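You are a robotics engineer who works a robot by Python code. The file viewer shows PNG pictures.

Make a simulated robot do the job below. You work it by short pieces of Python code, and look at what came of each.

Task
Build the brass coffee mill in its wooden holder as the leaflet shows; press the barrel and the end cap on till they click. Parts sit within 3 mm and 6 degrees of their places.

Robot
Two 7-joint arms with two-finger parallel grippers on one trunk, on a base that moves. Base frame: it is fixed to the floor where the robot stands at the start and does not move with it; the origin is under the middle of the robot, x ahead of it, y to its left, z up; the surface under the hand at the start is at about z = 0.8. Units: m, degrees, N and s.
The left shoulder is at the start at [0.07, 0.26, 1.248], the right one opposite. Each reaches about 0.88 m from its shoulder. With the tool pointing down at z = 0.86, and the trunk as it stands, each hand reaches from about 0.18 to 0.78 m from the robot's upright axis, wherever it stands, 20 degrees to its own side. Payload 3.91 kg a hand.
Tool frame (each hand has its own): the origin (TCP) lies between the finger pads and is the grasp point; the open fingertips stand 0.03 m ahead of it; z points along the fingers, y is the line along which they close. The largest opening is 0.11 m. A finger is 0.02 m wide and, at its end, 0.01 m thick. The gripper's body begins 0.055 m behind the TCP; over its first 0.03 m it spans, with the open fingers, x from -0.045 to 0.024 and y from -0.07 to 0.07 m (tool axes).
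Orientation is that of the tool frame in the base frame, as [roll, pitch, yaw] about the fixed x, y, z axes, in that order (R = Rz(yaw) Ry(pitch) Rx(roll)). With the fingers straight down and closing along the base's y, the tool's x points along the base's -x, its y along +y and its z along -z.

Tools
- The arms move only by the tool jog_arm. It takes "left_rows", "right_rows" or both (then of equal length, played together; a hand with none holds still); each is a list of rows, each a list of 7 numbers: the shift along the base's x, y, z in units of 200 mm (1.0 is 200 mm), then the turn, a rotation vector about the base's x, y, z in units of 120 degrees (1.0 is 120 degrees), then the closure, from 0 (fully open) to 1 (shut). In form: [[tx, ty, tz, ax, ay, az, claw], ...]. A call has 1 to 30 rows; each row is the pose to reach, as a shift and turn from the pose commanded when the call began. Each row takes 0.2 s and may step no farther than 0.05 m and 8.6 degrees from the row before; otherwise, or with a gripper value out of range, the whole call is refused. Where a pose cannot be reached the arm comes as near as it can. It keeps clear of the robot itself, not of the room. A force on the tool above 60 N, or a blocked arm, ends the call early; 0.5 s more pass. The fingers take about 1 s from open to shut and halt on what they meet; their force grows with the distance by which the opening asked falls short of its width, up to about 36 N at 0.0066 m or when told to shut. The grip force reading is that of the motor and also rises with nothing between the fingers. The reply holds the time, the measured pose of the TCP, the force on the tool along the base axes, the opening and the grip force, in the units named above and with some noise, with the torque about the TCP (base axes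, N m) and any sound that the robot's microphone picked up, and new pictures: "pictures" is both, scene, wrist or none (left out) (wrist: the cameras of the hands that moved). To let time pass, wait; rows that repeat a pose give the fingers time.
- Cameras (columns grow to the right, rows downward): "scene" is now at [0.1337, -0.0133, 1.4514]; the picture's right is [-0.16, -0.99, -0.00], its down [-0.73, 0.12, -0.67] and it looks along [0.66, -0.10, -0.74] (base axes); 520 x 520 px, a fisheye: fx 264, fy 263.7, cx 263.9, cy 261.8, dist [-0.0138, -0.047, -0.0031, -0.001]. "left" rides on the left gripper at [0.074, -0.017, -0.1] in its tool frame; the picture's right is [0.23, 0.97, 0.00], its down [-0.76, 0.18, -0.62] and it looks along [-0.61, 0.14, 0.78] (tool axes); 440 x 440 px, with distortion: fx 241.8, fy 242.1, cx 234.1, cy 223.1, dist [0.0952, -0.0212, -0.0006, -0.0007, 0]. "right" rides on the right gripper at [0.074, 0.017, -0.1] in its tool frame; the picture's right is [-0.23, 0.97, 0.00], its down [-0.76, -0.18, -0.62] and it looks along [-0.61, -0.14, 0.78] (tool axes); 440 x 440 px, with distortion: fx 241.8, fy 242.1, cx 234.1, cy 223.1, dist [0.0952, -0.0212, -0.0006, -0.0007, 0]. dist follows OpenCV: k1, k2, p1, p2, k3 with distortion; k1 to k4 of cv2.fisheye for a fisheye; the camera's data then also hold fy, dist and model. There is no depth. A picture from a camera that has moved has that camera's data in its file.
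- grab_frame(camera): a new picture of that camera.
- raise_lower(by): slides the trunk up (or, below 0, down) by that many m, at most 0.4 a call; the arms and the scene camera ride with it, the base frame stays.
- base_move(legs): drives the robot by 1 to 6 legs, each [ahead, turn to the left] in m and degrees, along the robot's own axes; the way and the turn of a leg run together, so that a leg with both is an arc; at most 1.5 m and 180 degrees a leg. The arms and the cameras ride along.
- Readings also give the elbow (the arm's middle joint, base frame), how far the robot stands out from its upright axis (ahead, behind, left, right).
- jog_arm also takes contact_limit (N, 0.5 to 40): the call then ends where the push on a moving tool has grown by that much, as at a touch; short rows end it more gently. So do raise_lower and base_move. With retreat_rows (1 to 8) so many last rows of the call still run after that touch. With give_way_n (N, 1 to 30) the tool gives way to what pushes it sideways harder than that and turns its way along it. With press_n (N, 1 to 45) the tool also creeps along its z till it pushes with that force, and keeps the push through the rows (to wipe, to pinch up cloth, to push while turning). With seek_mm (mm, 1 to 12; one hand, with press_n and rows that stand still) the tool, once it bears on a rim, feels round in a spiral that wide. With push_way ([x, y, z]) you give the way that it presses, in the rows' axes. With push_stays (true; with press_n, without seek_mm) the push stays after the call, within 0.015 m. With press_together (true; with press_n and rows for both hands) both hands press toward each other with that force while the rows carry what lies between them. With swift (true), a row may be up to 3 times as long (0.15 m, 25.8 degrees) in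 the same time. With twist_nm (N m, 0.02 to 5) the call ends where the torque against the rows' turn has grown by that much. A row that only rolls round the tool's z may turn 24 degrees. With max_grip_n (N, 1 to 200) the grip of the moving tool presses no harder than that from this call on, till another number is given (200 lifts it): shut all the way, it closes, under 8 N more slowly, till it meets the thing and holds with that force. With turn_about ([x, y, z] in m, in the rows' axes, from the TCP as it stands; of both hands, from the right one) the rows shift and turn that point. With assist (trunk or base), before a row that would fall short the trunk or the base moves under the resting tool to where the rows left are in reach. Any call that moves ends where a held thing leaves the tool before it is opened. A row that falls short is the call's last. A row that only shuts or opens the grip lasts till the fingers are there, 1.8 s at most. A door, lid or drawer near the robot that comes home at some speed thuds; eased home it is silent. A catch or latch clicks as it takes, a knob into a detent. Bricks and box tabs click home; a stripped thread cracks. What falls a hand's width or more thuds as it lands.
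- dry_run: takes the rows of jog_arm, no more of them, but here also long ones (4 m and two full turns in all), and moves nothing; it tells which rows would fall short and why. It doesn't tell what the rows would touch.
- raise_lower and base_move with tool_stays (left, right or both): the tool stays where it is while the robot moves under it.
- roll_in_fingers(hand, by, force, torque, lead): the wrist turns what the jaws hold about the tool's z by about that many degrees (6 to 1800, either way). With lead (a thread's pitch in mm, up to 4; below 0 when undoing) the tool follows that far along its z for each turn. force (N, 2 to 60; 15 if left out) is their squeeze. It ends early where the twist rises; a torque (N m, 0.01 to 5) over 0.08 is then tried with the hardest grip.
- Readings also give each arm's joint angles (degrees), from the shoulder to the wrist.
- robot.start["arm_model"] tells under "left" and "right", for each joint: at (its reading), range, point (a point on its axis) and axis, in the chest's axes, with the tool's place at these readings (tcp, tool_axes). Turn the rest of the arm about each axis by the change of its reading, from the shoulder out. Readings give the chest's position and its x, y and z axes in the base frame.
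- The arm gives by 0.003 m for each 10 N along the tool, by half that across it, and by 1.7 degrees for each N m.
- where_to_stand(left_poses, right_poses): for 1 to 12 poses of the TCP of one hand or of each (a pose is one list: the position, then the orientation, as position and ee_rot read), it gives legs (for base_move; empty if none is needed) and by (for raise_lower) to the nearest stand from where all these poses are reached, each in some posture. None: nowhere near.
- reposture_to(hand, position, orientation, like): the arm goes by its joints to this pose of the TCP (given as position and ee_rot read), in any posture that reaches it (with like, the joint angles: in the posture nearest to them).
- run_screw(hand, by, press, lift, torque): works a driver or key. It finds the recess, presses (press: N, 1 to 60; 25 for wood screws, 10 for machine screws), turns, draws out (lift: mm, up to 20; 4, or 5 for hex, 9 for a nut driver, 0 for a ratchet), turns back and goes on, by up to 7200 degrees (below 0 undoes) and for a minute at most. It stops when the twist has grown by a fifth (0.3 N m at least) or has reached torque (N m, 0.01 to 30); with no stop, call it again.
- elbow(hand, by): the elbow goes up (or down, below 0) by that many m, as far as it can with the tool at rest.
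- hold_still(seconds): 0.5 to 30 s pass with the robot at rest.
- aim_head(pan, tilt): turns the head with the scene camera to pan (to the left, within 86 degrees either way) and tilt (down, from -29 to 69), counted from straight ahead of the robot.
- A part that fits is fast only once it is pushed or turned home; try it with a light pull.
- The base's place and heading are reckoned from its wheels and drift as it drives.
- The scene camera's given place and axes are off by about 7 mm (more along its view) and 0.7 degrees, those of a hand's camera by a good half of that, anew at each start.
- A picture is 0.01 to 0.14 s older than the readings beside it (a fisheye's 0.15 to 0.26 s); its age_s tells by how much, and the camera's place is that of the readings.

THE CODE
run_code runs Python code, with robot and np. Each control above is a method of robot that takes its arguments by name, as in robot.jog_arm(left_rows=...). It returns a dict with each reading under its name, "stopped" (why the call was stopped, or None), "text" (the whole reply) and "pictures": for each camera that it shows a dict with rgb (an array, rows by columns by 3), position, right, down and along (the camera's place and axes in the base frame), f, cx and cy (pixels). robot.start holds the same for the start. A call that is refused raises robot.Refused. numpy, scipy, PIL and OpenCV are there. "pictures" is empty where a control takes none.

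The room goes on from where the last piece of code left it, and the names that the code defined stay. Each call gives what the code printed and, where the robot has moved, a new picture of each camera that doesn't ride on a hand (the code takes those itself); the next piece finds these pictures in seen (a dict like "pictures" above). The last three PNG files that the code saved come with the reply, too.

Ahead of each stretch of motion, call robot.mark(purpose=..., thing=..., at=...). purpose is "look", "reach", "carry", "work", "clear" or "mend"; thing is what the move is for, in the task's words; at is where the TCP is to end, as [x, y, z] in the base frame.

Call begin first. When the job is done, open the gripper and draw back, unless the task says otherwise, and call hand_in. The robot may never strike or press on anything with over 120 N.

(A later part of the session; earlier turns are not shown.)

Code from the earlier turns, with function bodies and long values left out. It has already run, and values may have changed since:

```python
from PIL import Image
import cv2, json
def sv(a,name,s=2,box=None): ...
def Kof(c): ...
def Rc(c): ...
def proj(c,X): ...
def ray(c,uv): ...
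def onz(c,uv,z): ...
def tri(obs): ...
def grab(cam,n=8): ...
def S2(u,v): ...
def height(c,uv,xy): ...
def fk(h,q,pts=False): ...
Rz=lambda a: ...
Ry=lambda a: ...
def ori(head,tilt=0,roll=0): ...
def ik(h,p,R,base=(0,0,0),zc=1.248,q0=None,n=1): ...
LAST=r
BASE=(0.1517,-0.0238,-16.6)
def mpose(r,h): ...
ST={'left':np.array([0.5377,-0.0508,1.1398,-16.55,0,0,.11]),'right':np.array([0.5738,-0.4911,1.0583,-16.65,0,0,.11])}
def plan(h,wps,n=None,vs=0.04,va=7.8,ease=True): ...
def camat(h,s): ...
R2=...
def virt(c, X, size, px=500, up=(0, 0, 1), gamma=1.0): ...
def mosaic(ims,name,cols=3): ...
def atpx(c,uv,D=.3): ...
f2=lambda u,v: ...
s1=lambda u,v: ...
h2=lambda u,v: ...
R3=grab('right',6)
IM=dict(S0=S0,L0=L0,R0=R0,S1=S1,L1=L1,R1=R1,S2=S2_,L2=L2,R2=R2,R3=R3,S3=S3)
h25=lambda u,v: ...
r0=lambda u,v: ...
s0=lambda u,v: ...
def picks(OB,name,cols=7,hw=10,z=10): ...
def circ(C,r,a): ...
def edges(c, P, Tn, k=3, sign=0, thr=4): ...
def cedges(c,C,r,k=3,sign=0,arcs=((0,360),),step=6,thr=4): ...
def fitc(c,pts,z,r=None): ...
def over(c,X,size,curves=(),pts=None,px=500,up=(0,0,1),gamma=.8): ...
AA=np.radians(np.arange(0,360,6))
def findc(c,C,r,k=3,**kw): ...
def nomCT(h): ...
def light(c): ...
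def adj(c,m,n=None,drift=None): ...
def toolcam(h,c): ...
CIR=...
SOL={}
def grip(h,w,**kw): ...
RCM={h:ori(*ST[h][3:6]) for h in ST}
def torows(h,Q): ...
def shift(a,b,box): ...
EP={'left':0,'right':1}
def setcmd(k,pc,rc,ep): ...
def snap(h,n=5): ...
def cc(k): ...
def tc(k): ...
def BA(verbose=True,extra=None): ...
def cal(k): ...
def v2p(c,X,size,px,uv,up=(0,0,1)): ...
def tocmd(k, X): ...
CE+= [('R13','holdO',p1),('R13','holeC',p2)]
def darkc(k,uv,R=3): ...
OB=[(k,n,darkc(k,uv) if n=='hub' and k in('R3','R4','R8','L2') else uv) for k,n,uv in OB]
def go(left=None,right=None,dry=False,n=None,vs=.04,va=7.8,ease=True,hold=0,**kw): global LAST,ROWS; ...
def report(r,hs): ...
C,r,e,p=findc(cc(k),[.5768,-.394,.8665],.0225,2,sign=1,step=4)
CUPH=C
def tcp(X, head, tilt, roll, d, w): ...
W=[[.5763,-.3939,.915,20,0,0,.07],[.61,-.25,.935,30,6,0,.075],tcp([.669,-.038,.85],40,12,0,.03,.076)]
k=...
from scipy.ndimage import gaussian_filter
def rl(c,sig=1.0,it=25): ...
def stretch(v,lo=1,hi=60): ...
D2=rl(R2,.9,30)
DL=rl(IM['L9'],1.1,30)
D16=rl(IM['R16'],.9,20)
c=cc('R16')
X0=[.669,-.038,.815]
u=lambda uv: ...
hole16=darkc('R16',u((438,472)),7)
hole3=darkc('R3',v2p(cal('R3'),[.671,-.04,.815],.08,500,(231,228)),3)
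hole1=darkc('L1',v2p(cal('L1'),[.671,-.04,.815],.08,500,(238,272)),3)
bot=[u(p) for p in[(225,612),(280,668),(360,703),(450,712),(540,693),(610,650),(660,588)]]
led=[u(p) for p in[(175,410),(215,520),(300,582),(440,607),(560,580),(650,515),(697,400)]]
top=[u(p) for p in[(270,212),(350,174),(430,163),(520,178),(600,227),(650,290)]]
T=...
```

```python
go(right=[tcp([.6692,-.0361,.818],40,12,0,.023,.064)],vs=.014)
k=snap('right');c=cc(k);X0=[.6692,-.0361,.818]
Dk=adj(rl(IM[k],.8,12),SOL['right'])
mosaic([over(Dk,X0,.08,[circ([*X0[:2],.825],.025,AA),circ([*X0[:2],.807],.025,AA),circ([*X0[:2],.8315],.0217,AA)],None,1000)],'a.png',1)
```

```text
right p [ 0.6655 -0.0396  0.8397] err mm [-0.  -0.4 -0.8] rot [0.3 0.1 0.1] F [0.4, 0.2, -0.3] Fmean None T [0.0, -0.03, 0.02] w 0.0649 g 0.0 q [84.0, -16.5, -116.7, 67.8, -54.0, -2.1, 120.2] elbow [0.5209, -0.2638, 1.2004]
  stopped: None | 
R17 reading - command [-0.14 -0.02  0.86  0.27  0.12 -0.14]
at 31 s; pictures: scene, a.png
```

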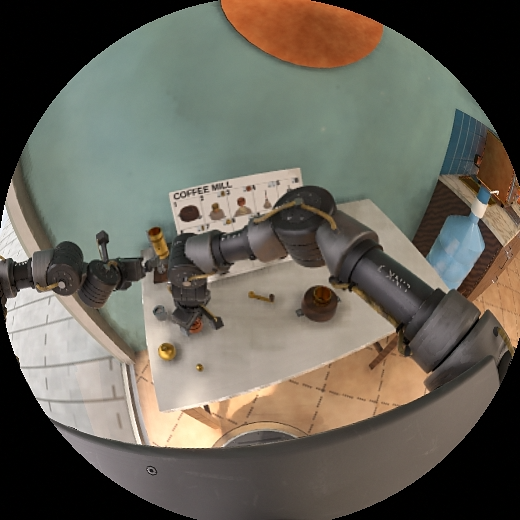

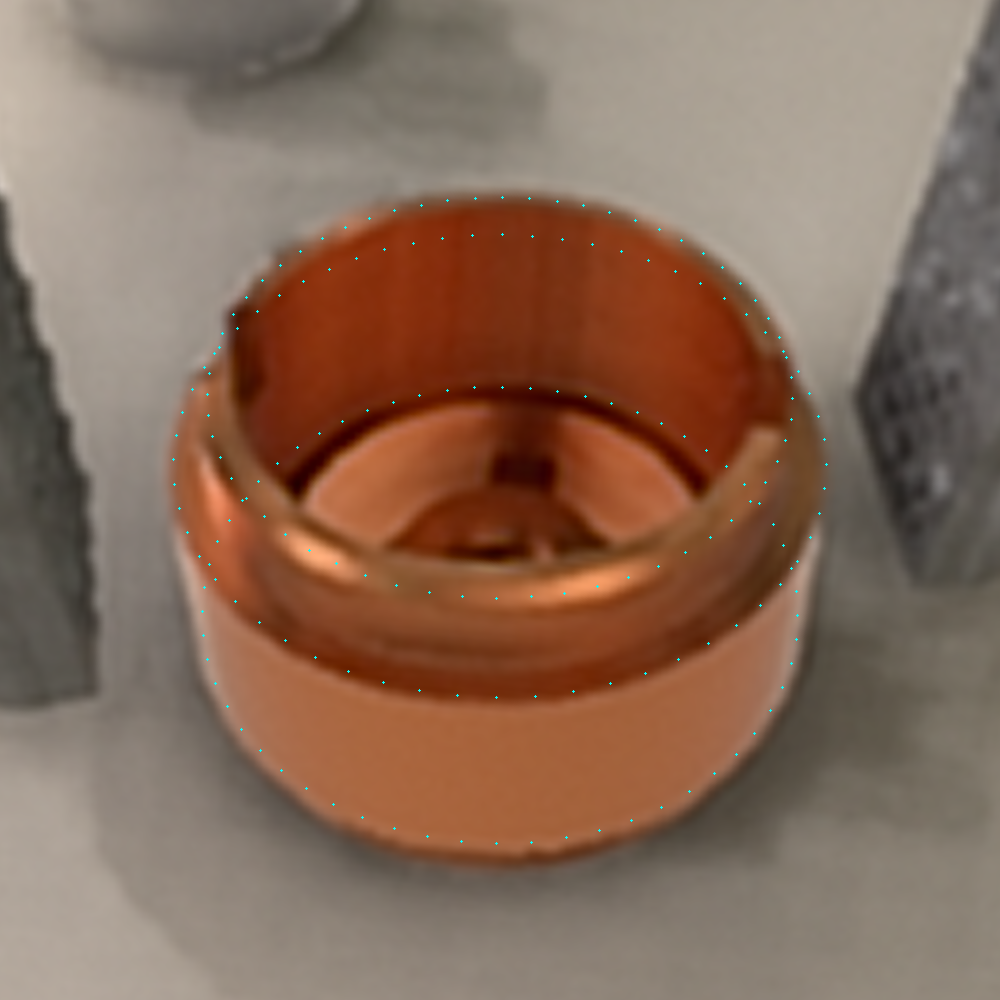

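```python
u=lambda uv:v2p(c,X0,.08,1000,uv)
a,b=onz(c,u((230,342)),.8312),onz(c,u((770,392)),.8312);NA=np.degrees(np.arctan2(*(b-a)[1::-1]));print('notch axis',NA,(a+b)/2)
sp=onz(c,u((523,468)),.812);print('spoke',np.degrees(np.arctan2(sp[1]+.0361,sp[0]-.6692)))
TAB=np.degrees(np.arctan2(*(SOL['ptabR']-SOL['ptabL'])[1::-1]));print('tabs',TAB,'leaflet',np.degrees(np.arctan2(*(SOL['pbr']-SOL['pbl'])[1::-1])))
grip('right',0.0)
k=snap('right');kG=k;c=cc(k)
C,r,e,p=findc(c,[.669,-.036,.825],.025,2.5,sign=1,arcs=((130,290),),step=3);print(C,r,e)
C2,r2,e,p2=findc(c,[.669,-.036,.8315],.0218,2.5,sign=1,arcs=((-35,85),),step=3);print(C2,r2,e)
HELD=RCM['right'].T@(fitc(c,p,.825,.025)[0]-ST['right'][:3]);print('ledge centre in tool',HELD)
def place(X,head,tilt,roll,held,w=0): return [*(np.array(X)-ori(head,tilt,roll)@held),head,tilt,roll,w]
hd=40+(-96.1-NA);print('heading',hd)
if abs(LAST['right_gripper_width']-.049)<.002:
    robot.mark(purpose='carry',thing='copper ring',at=place([*CUPH[:2],.886],hd,12,0,HELD)[:3])
    go(right=[place([.666,-.045,.86],39,12,0,HELD),place([.60,-.30,.915],hd+6,12,0,HELD),place([*CUPH[:2],.905],hd,12,0,HELD)],vs=.028)
    k=snap('right');c=cc(k)
    mosaic([over(c,[*CUPH[:2],.88],.11,[circ([*CUPH[:2],.905],.025,AA),circ([*CUPH[:2],.8665],.025,AA),circ([*CUPH[:2],.8365],.0502,AA)],None,1000)],'a.png',1)
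```

```text
notch axis -67.23679081875459 [ 0.6702 -0.0352  0.8312]
spoke 18.420984354104302
tabs -96.31238746500982 leaflet -95.56242254130825
right p [ 0.6651 -0.0419  0.8402] err mm [-0.4 -2.7 -0.3] rot [ 0.2 -0.1 -0.2] F [-0.1, -0.2, 1.4] Fmean [-0.18, -0.21, 0.35] T [0.0, 0.08, 0.04] w 0.0491 g 36.3 q [84.0, -16.5, -116.7, 67.9, -54.1, -2.3, 120.2] elbow [0.5209, -0.2638, 1.2004]
  stopped: None | 
R18 reading - command [-0.26 -0.62  0.77  0.18  0.05 -0.12]
[ 0.6692 -0.0361  0.825 ] 0.02484964870441259 0.055083906401753174
[ 0.671  -0.0356  0.8315] 0.021154031543222082 0.10940247613436954
ledge centre in tool [-0.0016 -0.      0.0162]
heading 11.13679081875459
right p [ 0.5718 -0.398   0.9211] err mm [ 0.3 -3.1  0.6] rot [-0.2  0.1  0. ] F [0.5, -0.9, -2.6] Fmean None T [-0.01, -0.02, -0.02] w 0.0491 g 36.2 q [96.7, 37.4, -115.5, 112.3, -59.7, -11.6, 134.3] elbow [0.3853, -0.5799, 1.2692]
  stopped: None | 
R19 reading - command [ 0.23 -0.46 -0.06 -0.17 -0.08 -0.19]
at 37 s; pictures: scene, a.png
```

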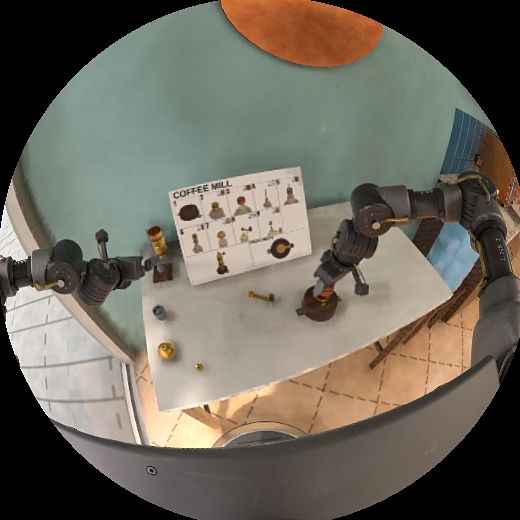

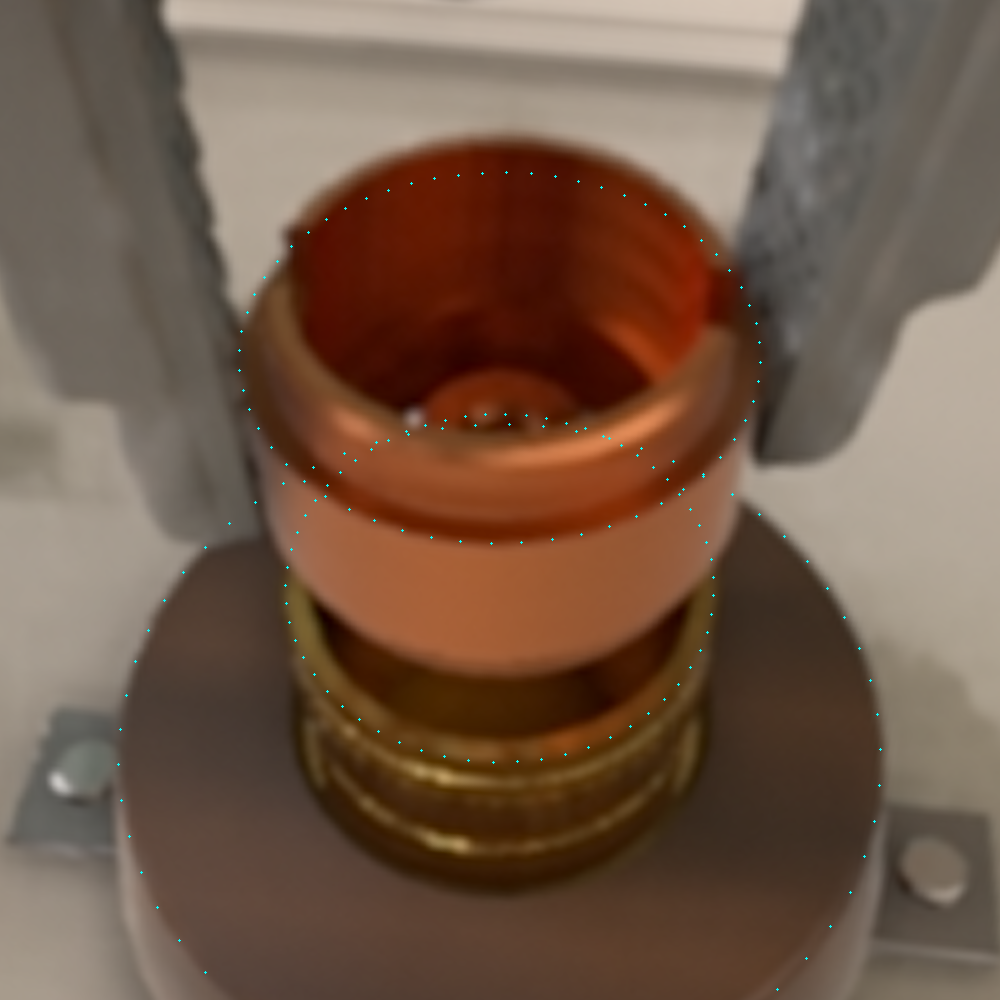

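```python
u=lambda uv:v2p(c,[*CUPH[:2],.88],.11,1000,uv)
OB+=[(k,'tabL',u((85,768))),(k,'tabR',u((935,869)))]
C,r,e,p=findc(c,CUPH,.0225,1.5,sign=1,arcs=((95,265),),step=3);print(C,r,e,fitc(c,p,.8665,.0225));CE.append((k,'cupI3',p))
T_=(fitc(c,p,.8665,.0225)[0]+CUPH)/2
go(right=[place([*T_[:2],.896],hd,12,0,HELD),place([*T_[:2],.881],hd,12,0,HELD)],vs=.003,contact_limit=6)
print('ledge at',ST['right'][:3]+RCM['right']@HELD)
k=snap('right');c=cc(k)
mosaic([over(c,[*CUPH[:2],.87],.11,[circ([*CUPH[:2],.8855],.025,AA),circ([*CUPH[:2],.8665],.025,AA),circ([*CUPH[:2],.8365],.0502,AA)],None,1000)],'a.png',1)
```

```text
[ 0.5765 -0.394   0.8665] 0.022524049707405822 0.0645945183008062 (array([ 0.5765, -0.394 ,  0.8665]), 0.0225, np.float64(0.06502528434602743))
right p [ 0.5718 -0.3964  0.8978] err mm [ 0.3 -1.5 -0. ] rot [-0.1 -0.   0. ] F [0.7, -0.6, -2.1] Fmean None T [0.02, 0.03, 0.0] w 0.0491 g 35.6 q [93.9, 37.1, -115.7, 110.5, -58.2, -13.4, 132.5] elbow [0.3881, -0.5784, 1.2569]
  stopped: stopped in row 11 (right hand): the force on the tool changed by as much as was asked; the commanded pose now lies on the row's line, as far along as the tool got | 
ledge at [ 0.5764 -0.394   0.8823]
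R20 reading - command [-0.7  -1.46  3.04 -0.16 -0.09 -0.12]
at 39 s; pictures: scene, a.png
```

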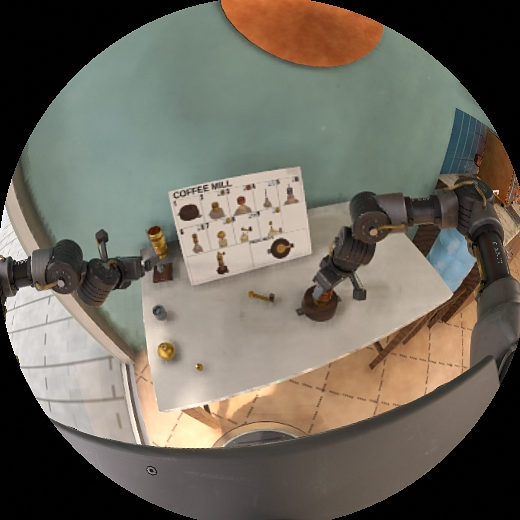

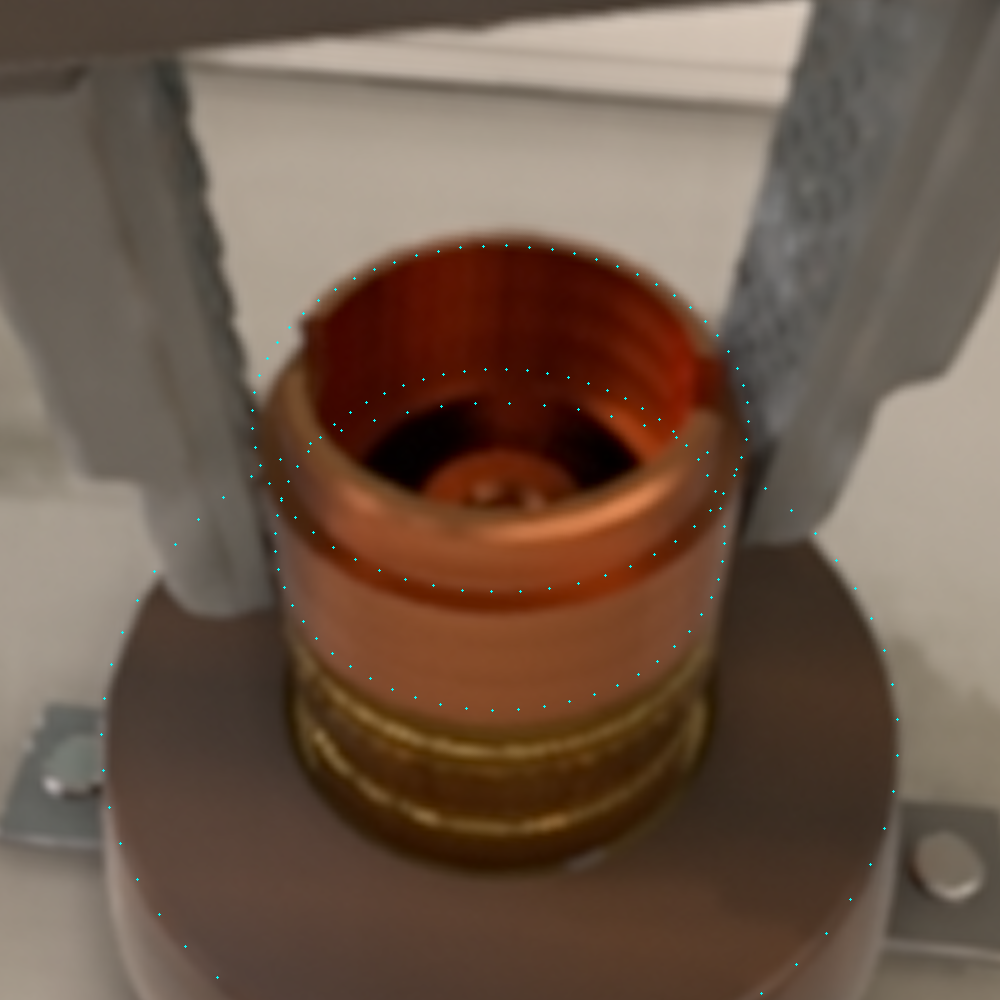

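```python
def holdfit(k,arcs,ref=None):
    c=cc(k);C,r,e,p=findc(c,[*CUPH[:2],.8365],.0502,3,sign=1,arcs=arcs,step=2);return C,r,e,p
for kk in('R19','R20'):
    C,r,e,p=holdfit(kk,((55,95),(-95,-50)));print(kk,C,r,e,fitc(cc(kk),p,.8365,.0502)[0])
    if kk=='R19':CE.append((kk,'holdO',p))
ST['right'][2]+=.0017;setcmd('R20',ST['right'][:3].copy(),RCM['right'],EP['right'])
OB+=[('L9','shtop',[o for o in OB if o[0]=='L2' and o[1]=='shtop'][0][2]+[-.17,-.14])]
BA(['left','right','H','cupH','cupHz','pshtop','phub','er2','el0'])
SH=np.array([.904,.0042])
RS=[CUPH[0]-.066,CUPH[1]-.085,.97,66,27,0,.05]
print(proj(camat('right',RS),[[*CUPH[:2],z] for z in(.84,.88,.92,.96,1.0,1.05)]).round())
s=ST['right'].copy();s[2]+=.035;s[0]-=.004;s[6]=.066
LP=tcp([*SH,.895],-22,60,-180,.075,.05)
robot.mark(purpose='clear',thing='copper ring',at=RS[:3])
grip('right',.066)
if go(right=[s,RS],left=[LP],dry=True):
    robot.mark(purpose='reach',thing='shaft',at=LP[:3])
    go(right=[s,RS],left=[LP],vs=.02)
    kr=snap('right');kl=snap('left');ks=snap('scene',3)
    mosaic([cv2.resize(IM[kr]['rgb'][::-1,::-1],None,fx=2,fy=2,interpolation=cv2.INTER_CUBIC),cv2.resize(IM[kl]['rgb'],None,fx=2,fy=2,interpolation=cv2.INTER_CUBIC)],'a.png',2)
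```

```text
R19 [ 0.5762 -0.3941  0.8365] 0.05042670391706524 0.07564918578711541 [ 0.5767 -0.3941  0.8365]
R20 [ 0.5747 -0.3941  0.8365] 0.049775353954003544 0.07222501815459803 [ 0.5735 -0.3941  0.8365]
    R3 fb+ [-0.3 -1.1]
    R0 holeT 0.39
    R1 holeT 0.53
    R13 holdO 0.37
    R13 holeC 0.4
    R19 holdO 0.37
left [-0.44  2.62 -3.75  0.28 -0.11  0.09  0.14] +- [0.53 0.76 0.92 0.19 0.16 0.12 0.29]
right [-0.92  0.2   0.43  0.21  0.53 -0.21 -0.11] +- [0.39 0.54 0.95 0.15 0.13 0.07 0.27]
el0 [-0.35  0.5   0.59  0.05  0.11 -0.08] +- [0.53 0.55 0.56 0.07 0.07 0.07]
er2 [-0.22 -1.06  0.84  0.01  0.05 -0.13] +- [0.41 0.39 0.41 0.06 0.06 0.06]
phub [ 697.8  -230.02  812.96] +- [0.94 0.6  1.22]
pshtop [903.51   4.36 996.35] +- [3.83 2.12 3.16]
H [ 575.73 -395.23] +- [0.7  0.41]
cupH [ 575.57 -395.27] +- [0.79 0.41]
cupHz [868.03] +- [1.11]
[[219. 158.]
 [222. 187.]
 [225. 221.]
 [229. 259.]
 [233. 304.]
 [240. 374.]]
right p [ 0.5702 -0.398   0.9001] err mm [-1.3 -3.1  0.6] rot [-0.1 -0.   0. ] F [0.7, 0.2, -0.4] Fmean [-0.39, -0.13, -0.58] T [0.02, 0.0, -0.02] w 0.0665 g 0.1 q [93.9, 37.1, -115.7, 110.6, -58.2, -13.5, 132.6] elbow [0.3881, -0.5784, 1.2569]
  stopped: None | 
14 rows every row is in reach
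left p [0.8419 0.0305 0.9332] err mm [-1.9  2.   0.7] rot [-0.3 -0.1 -0.3] F [-0.6, -0.4, 0.0] Fmean None T [-0.02, -0.02, 0.04] w 0.0488 g 0.0 q [82.3, 43.0, -118.4, 105.7, -0.3, -53.5, -71.9] elbow [0.6384, 0.3542, 1.1915]
right p [ 0.5104 -0.4803  0.9705] err mm [ 0.  -1.4  0.5] rot [-0.1 -0.2 -0.2] F [-0.2, 0.2, 0.0] Fmean None T [-0.01, 0.01, 0.0] w 0.051 g 0.1 q [101.5, 62.9, -114.5, 110.3, -52.4, 15.5, 56.9] elbow [0.2354, -0.659, 1.2695]
  stopped: None | 
R21 reading - command [-0.59 -0.77 -0.26 -0.18  0.03 -0.2 ]
L22 reading - command [-1.11 -0.12  0.16 -0.29 -0.   -0.29]
S23
at 44 s; pictures: scene, a.png
```

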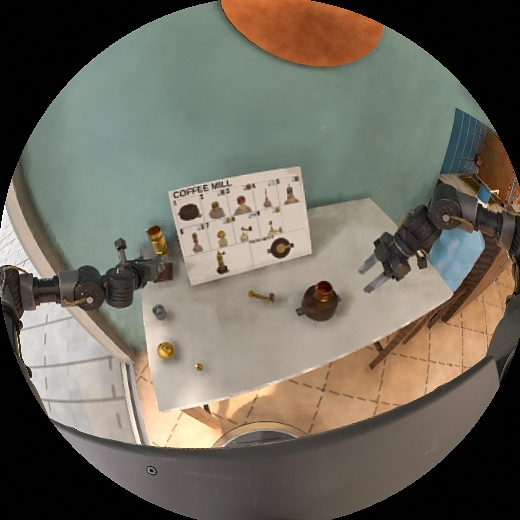

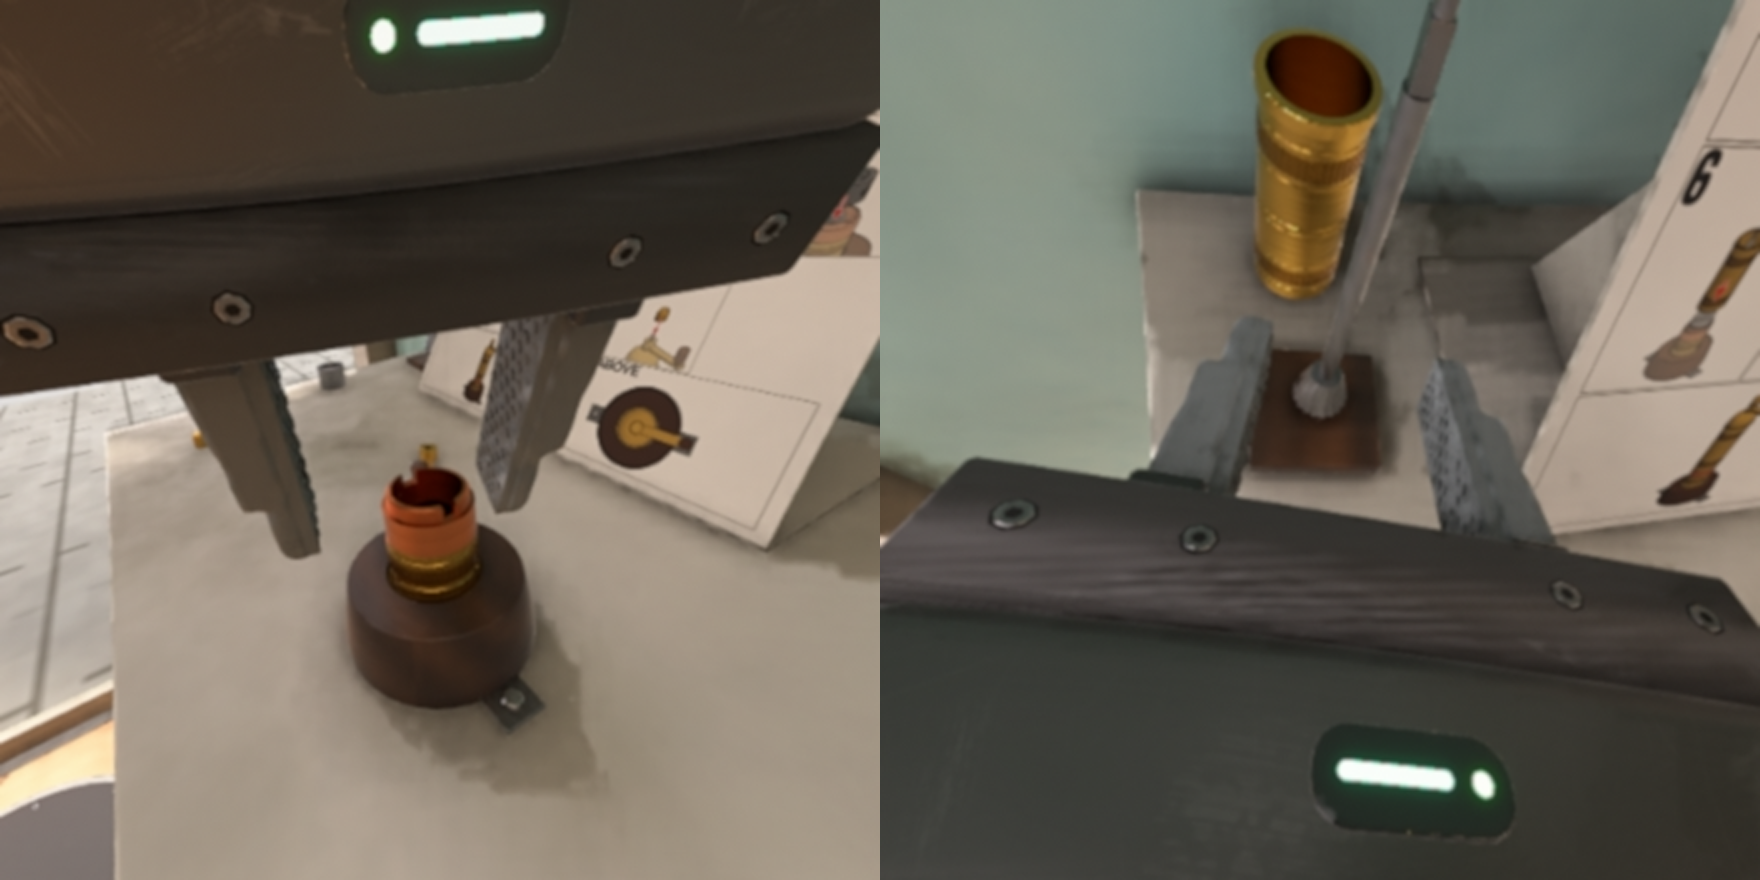

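```python
l22=lambda u,v:h2(u-880,v);r21=lambda u,v:(439-h2(u,v)[0],439-h2(u,v)[1])
NEW=[('L9','tcf',h2(304,168)),('L22','tcf',l22(1137,189)),('L9','g6',h2(708,160)),('L22','g6',l22(1704,146)),('L9','g6b',h2(647,335)),('L22','g6b',l22(1584,393)),('R2','g6',f2(170,543)),('R2','g6b',f2(144,818)),
('L9','stR',h2(492,305)),('L22','stR',l22(1370,354)),('L9','stL',h2(398,301)),('L22','fa-',l22(1273,322)),('L22','fa+',l22(1439,360)),('L22','fb+',l22(1420,402)),
('R21','tabR',r21(513,698)),('R21','br',r21(769,547)),('R21','hub',r21(428,448)),('R21','fa-',r21(496,513)),('R21','fb-',r21(477,468)),('R21','fa+',r21(320,551)),('L9','lb',h2(536,225)),('L22','lb',l22(1421,258)),('R21','g10',r21(819,404)),('R2','g10',f2(1257,561))]
picks(NEW,'a.png',6)
mosaic([virt(adj(rl(IM[k],1.0,15),SOL['left']),[*SH,z],.05,500) for k in('L9','L22') for z in(.975,.84)]+[virt(adj(rl(IM[k],1.0,15),SOL['left']),[1.01,-.008,.905],.09,500) for k in('L9','L22')],'b.png',2)
```

```text
at 44 s; pictures: a.png, b.png
```

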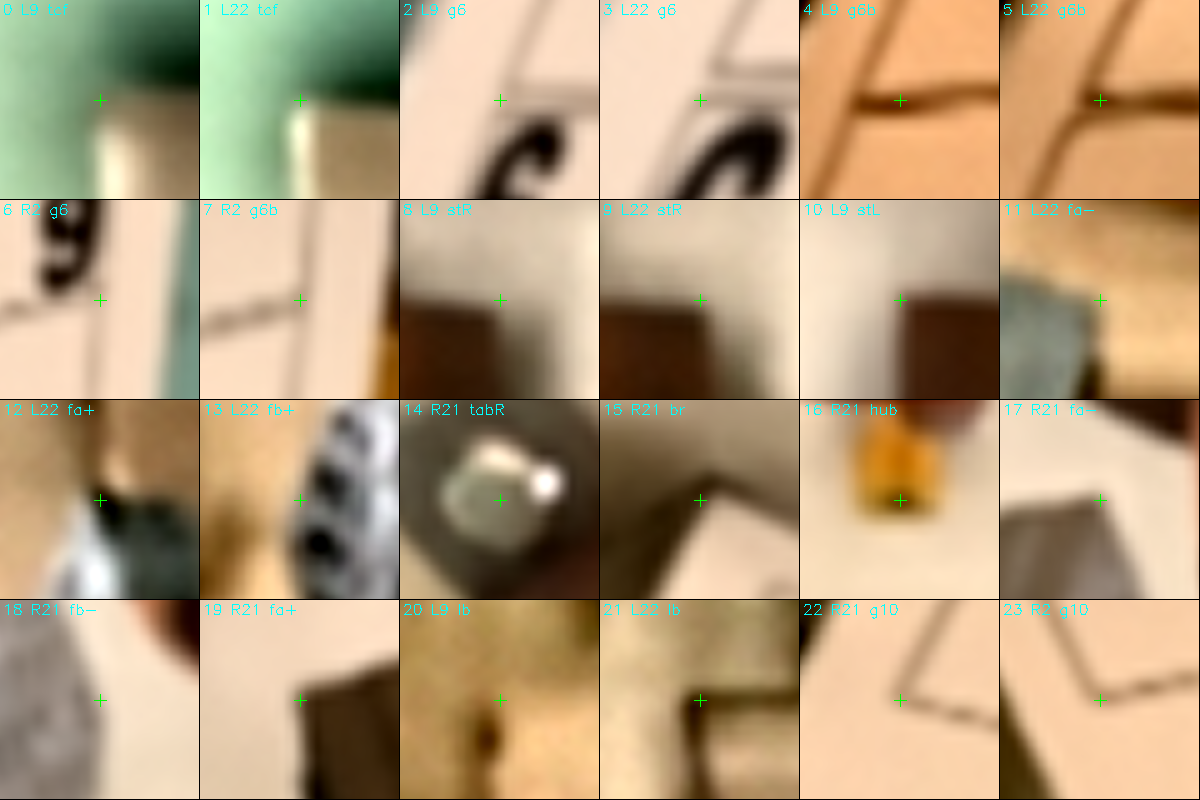

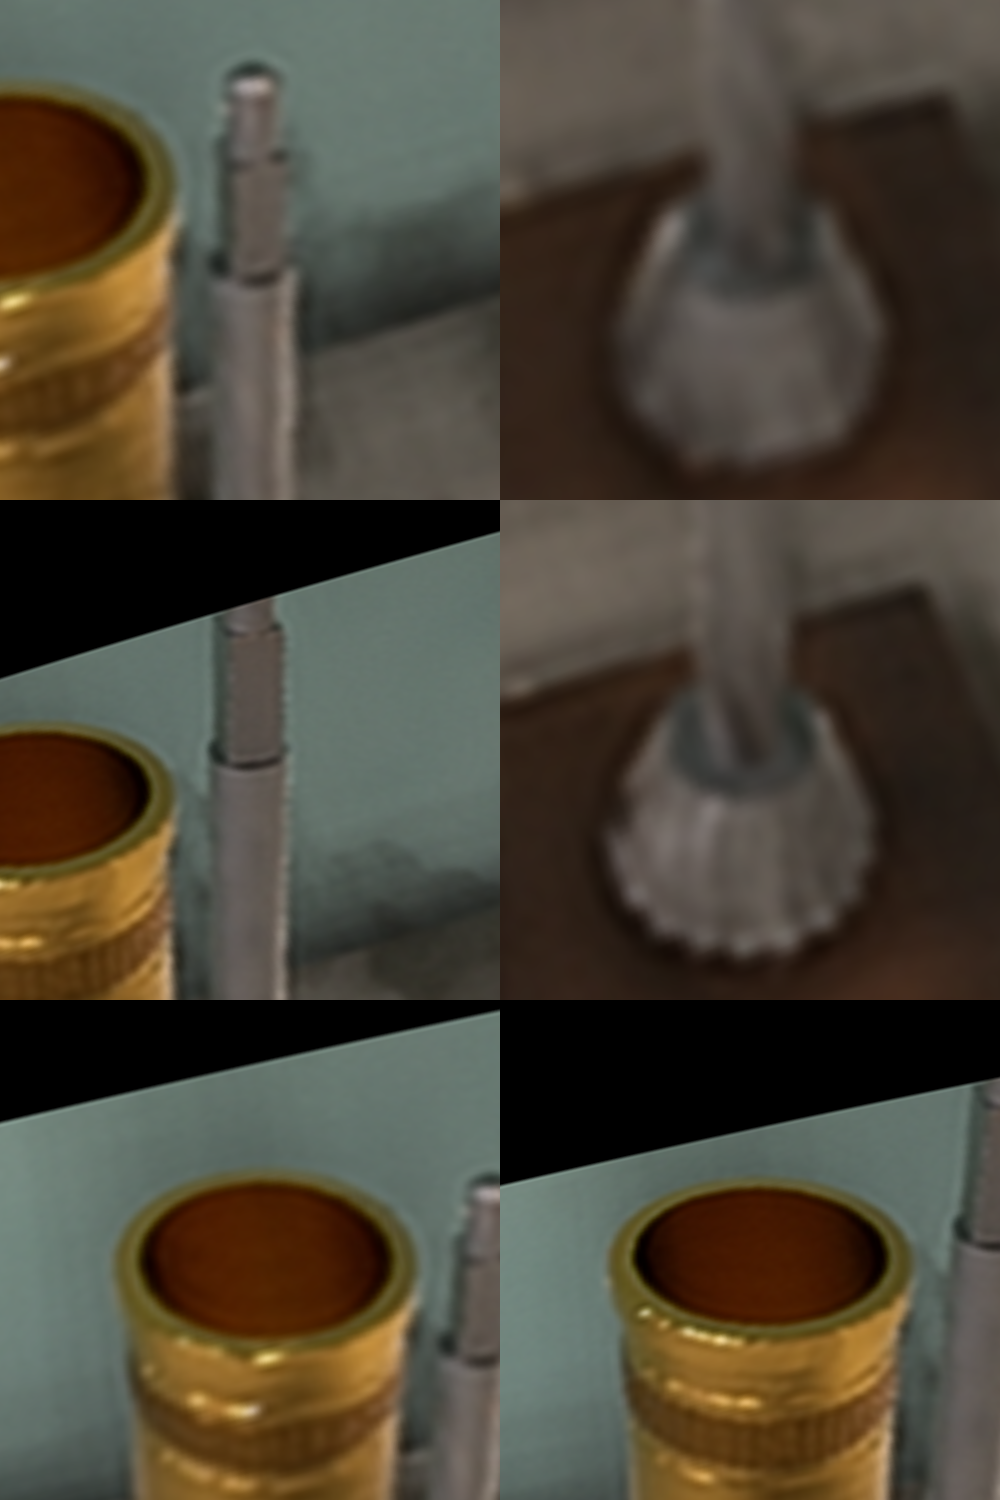

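```python
corr={0:(0,-.7),1:(-.8,0),2:(1,-.3),3:(.7,-1.7),4:(-4,.4),5:(-1.8,1),6:(-.8,-.2),7:(0,1),8:(-.3,1),9:(.5,.6),10:(.3,-.5),11:(0,-.6),12:(-.8,-1),13:(-1,4),14:(-.5,0),15:(1,-1),16:(0,0),17:(0,-.5),18:(0,0),19:(0,-.7),22:(0,.2),23:(0,0)}
OB+=[(k,n,np.array(uv)+corr[i]) for i,(k,n,uv) in enumerate(NEW) if i in corr and i not in(10,13)]
for k,sq,ct in(('L9',(254,268),(749,243)),('L22',(249,251),(743,243))):
    OB+=[(k,'shsh',v2p(cc(k),[*SH,.975],.05,500,sq)),(k,'conetop',v2p(cc(k),[*SH,.84],.05,500,ct))]
CIR['barI']=('bar','barz',[1.01,-.008],.905,.022)
for k,uv in(('L9',(266,259)),('L22',(262,256))):
    c=cc(k);C,r,e,p=findc(c,onz(c,v2p(c,[1.01,-.008,.905],.09,500,uv),.905),.0225,2,sign=1,step=6);print(k,C,r,e);CE.append((k,'barI',p))
CIR['ledge']=('cop','copz',[.576,-.395],.885,.025)
C,r,e,p=findc(cc('R21'),[*CUPH[:2],.8365],.0502,3,sign=1,arcs=((110,150),(-50,0)),step=3);print(C,r,e);CE.append(('R21','holdO',p))
BA(['left','right','H','cupH','pshtop','pshsh','pconetop','bar','barz','rbarI','pstR','ptcf','el0','fing','phub'])
for n in('pshsh','pconetop'):print(n,tocmd('L22',SOL[n]/1000))
def ortho(c,X,size,px=500,gamma=.8):
    g=(np.arange(px)-(px-1)/2)/px*size;U,V=np.meshgrid(g,g)
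    pts=np.c_[X[0]-V.ravel(),X[1]-U.ravel(),np.full(px*px,X[2])];m=proj(c,pts).reshape(px,px,2).astype(np.float32)
    im=cv2.remap(c['rgbf'].astype(np.float32),m[...,0],m[...,1],cv2.INTER_CUBIC);return (255*(np.clip(im,0,255)/255)**gamma).astype(np.uint8)
hub=SOL['phub']/1000
mosaic([ortho(rl(cal(k),.8,15),hub+[-.02,-.03,0],.11) for k in('R3','R8','R0')]+[ortho(rl(cal(k),.8,15),hub,.03) for k in('R3','R8','R4')],'a.png')
v=virt(rl(cc('L22'),1,30),[*SH,.98],.025,700);a=v['rgbf'];Image.fromarray(np.clip((a-50)*3,0,255).astype(np.uint8)).save('b.png')
```

```text
L9 [ 1.0072 -0.01    0.905 ] 0.022521819361543072 0.0867617642384029
L22 [ 1.0088 -0.0096  0.905 ] 0.022568473957729828 0.1076563700766666
[ 0.5763 -0.3925  0.8365] 0.05017337309637377 0.035800912852899935
    R3 fb+ [-0.2 -1.3]
    R21 fb- [0.6 2.1]
    R0 holeT 0.4
    R1 holeT 0.53
    R13 holdO 0.37
    R13 holeC 0.4
    R19 holdO 0.37
left [-0.36  3.02 -4.68  0.17 -0.07  0.13  0.21] +- [0.43 0.62 0.82 0.16 0.14 0.11 0.29]
right [-0.93 -0.17 -0.65  0.37  0.52 -0.22  0.01] +- [0.32 0.47 0.79 0.13 0.11 0.07 0.25]
fing [ 9.58 29.35  1.06] +- [0.09 0.59 0.18]
el0 [-0.65  0.59  0.55 -0.02  0.07 -0.12] +- [0.48 0.51 0.46 0.06 0.06 0.06]
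pconetop [874.71 -34.22 850.26] +- [3.82 4.56 9.39]
phub [ 697.87 -230.43  813.36] +- [0.72 0.55 0.97]
pshsh [894.89   9.12 981.6 ] +- [1.64 1.07 1.42]
pshtop [904.45   4.02 996.26] +- [3.75 2.08 3.11]
pstR [941.05 -44.54 784.04] +- [18.5  13.92 34.27]
ptcf [1052.75   75.88  809.57] +- [6.66 1.   6.59]
H [ 575.2  -395.34] +- [0.5  0.39]
cupH [ 575.15 -395.37] +- [0.7  0.38]
bar [1001.4   -7.3] +- [2.45 1.13]
barz [910.31] +- [1.94]
rbarI [22.01] +- [0.27]
pshsh [0.8961 0.009  0.981 ]
pconetop [ 0.8762 -0.0343  0.8496]
at 44 s; pictures: a.png, b.png
```

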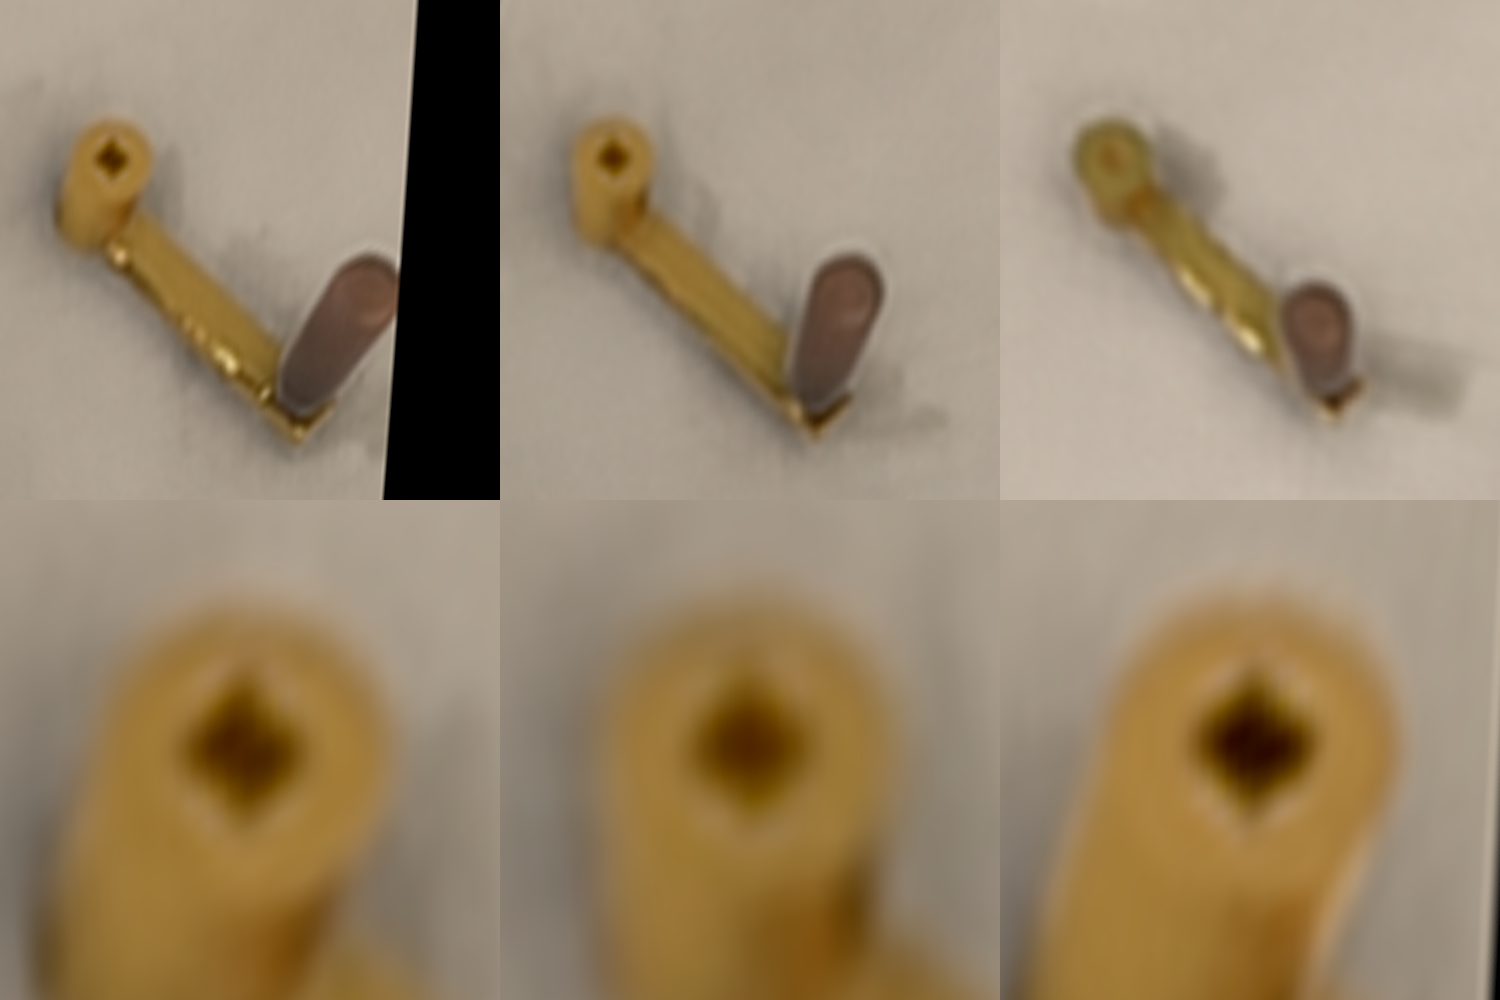

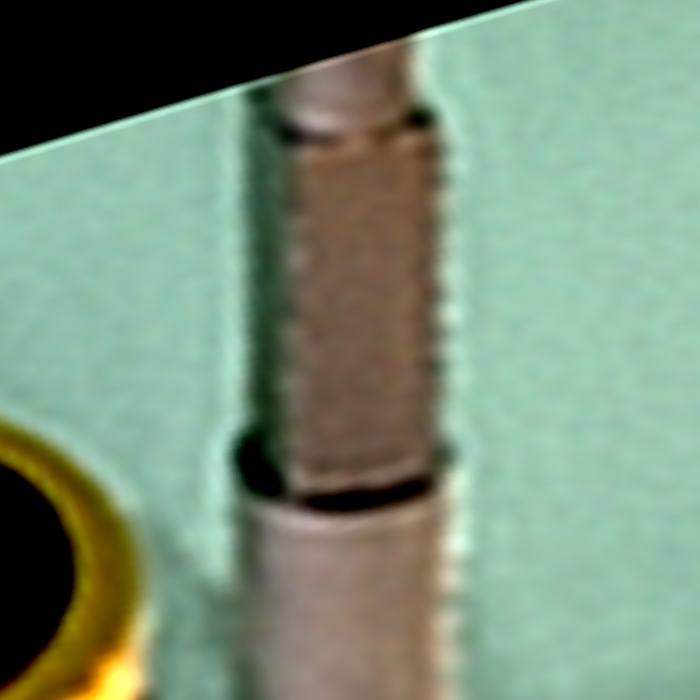

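```python
OB=[o for o in OB if o[1] not in('conetop','stR') and not(o[0]=='R21' and o[1]=='fb-') and not (o[0]=='R3' and o[1]=='fb+')]
for k,ct in(('L9',(249,243)),('L22',(243,243))): OB+=[(k,'conetop',v2p(cc(k),[*SH,.84],.05,500,ct))]
T=[]
for k in('L1','S0','S2','L9','L22','R16'):
    T.append(over(cal(k),[.90,.006,.83],.1,[np.linspace([.90,.006,.8],[.90,.006,1.0],21)],None,500))
mosaic(T,'a.png')
mosaic([over(cal(k),[.90,.006,.96],.12,[np.linspace([.90,.006,.8],[.90,.006,1.0],21)],None,500) for k in('S0','S2','S23')],'b.png')
for hd_ in(-85,-95,-105):print(ik('left',tcp([*CUPH[:2],.95],hd_,60,-180,.015,0)[:3],ori(hd_,60,-180),BASE,q0=LAST['left_joint angles']))
```

```text
(array([ 72.,   0., -99.,  88., -16., -25., -96.]), np.float64(0.0), 23, array([0.63, 0.07, 1.13]))
(array([  71.,    1.,  -94.,   84.,  -22.,  -12., -105.]), np.float64(0.0), 24, array([0.63, 0.08, 1.12]))
(array([  71.,    0.,  -92.,   77.,  -26.,    1., -112.]), np.float64(0.0), 23, array([0.63, 0.07, 1.12]))
at 44 s; pictures: a.png, b.png
```

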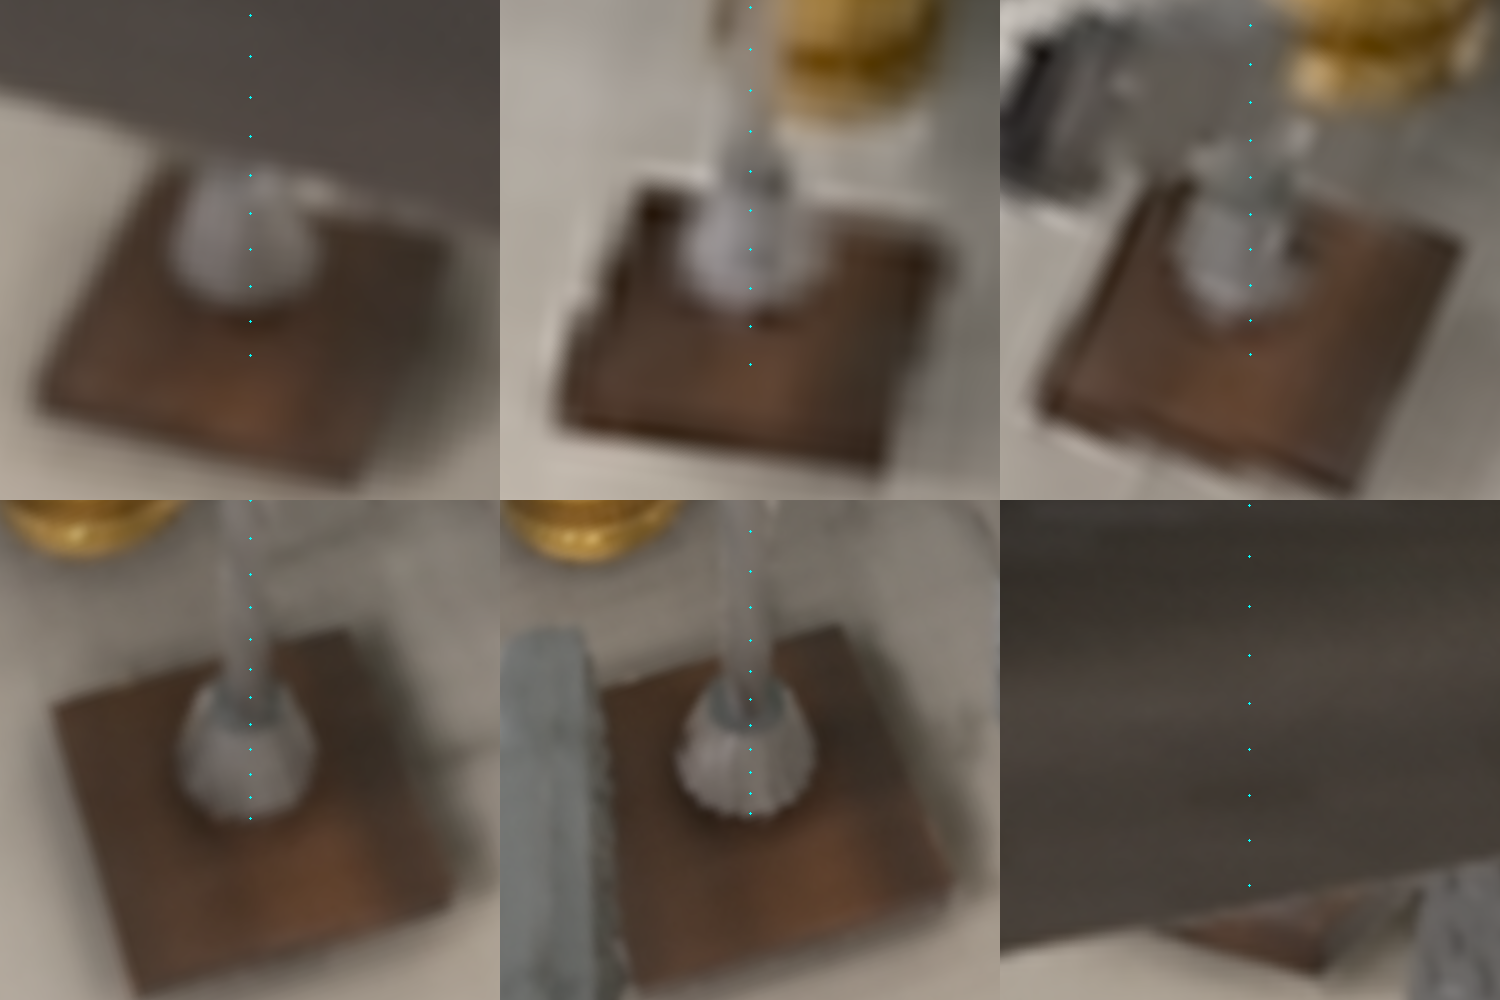

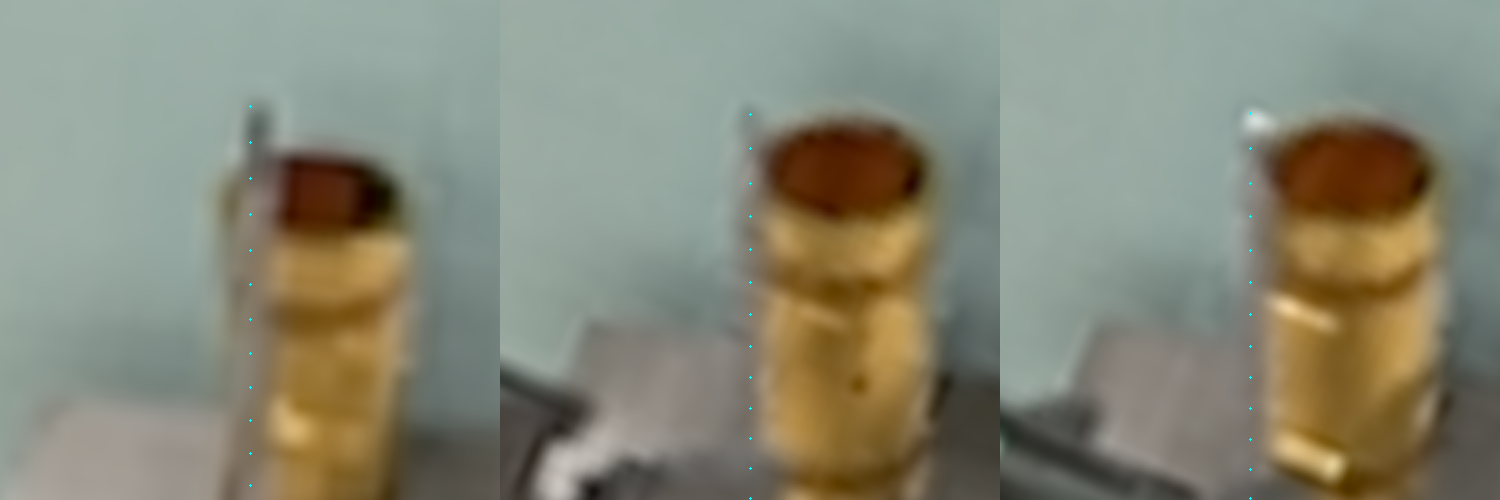

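```python
X0=[.90,.006,.83]
for k,n,uv in [('L1','stFR',(358,484)),('L9','stFR',(456,404)),('L22','stFR',(456,390)),('R16','stFR',(322,474)),('L1','coneb',(243,252)),('L9','coneb',(247,256)),('L22','coneb',(245,256)),('S2','coneb',(240,255))]:
    OB.append((k,n,v2p(cal(k),X0,.1,500,uv)))
OB.append(('S23','shtop',v2p(cal('S23'),[.90,.006,.96],.12,500,(256,119))))
BA(['left','pshtop','pshsh','pconetop','pconeb','pstFR','bar','barz','el0'],extra=lambda v:np.r_[(v['pconeb']-v['pconetop'])[:2]/.5,(v['pshtop']-v['pshsh'])[:2]/.5,(v['pshsh']-v['pconetop'])[:2]/3])
a,b=[tocmd('L22',SOL[n]/1000) for n in('pshsh','pconetop')];print(a,b)
G=b+(a-b)*(.89-b[2])/(a[2]-b[2]);print(G)
W=[tcp(G,-17,60,-180,.016,.036)]
robot.mark(purpose='reach',thing='shaft',at=W[0][:3])
go(left=W,vs=.016)
kl=snap('left');c=cc(kl)
im=cv2.resize(IM[kl]['rgb'],None,fx=2.5,fy=2.5,interpolation=cv2.INTER_CUBIC)
for p in proj(c,np.linspace(b,a,20)):cv2.circle(im,tuple(np.round((p+.5)*2.5).astype(int)),2,(0,255,255),-1)
Image.fromarray(im).save('a.png')
```

```text
R0 holeT 0.4
    R1 holeT 0.52
    R13 holdO 0.37
    R13 holeC 0.4
    R19 holdO 0.37
left [-0.29  3.22 -4.63  0.14 -0.05  0.14  0.18] +- [0.43 0.63 0.82 0.15 0.13 0.11 0.28]
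el0 [-0.66  0.63  0.5  -0.02  0.07 -0.12] +- [0.48 0.51 0.47 0.06 0.06 0.06]
pconeb [898.8    7.59 830.21] +- [1.33 0.76 2.15]
pconetop [898.66   7.43 850.01] +- [1.36 0.81 2.28]
pshsh [897.33   7.74 979.45] +- [1.51 0.93 1.27]
pshtop [ 897.57    7.82 1001.96] +- [1.56 0.95 1.34]
pstFR [860.05 -20.26 805.22] +- [0.94 0.61 1.28]
bar [1003.35   -7.89] +- [2.31 1.05]
barz [908.73] +- [1.85]
[0.8986 0.0075 0.979 ] [0.9002 0.0073 0.8496]
[0.8997 0.0073 0.89  ]
left p [0.8847 0.0137 0.8982] err mm [-1.8  2.3  0.2] rot [-0.   0.1 -0.2] F [-0.2, -0.3, -0.1] Fmean None T [0.03, 0.03, 0.01] w 0.0357 g 0.1 q [78.3, 35.6, -116.5, 91.9, -2.9, -51.9, -66.7] elbow [0.6473, 0.3075, 1.1677]
  stopped: None | 
L24 reading - command [-1.29  1.58 -0.45 -0.06  0.08 -0.13]
at 46 s; pictures: scene, a.png
```

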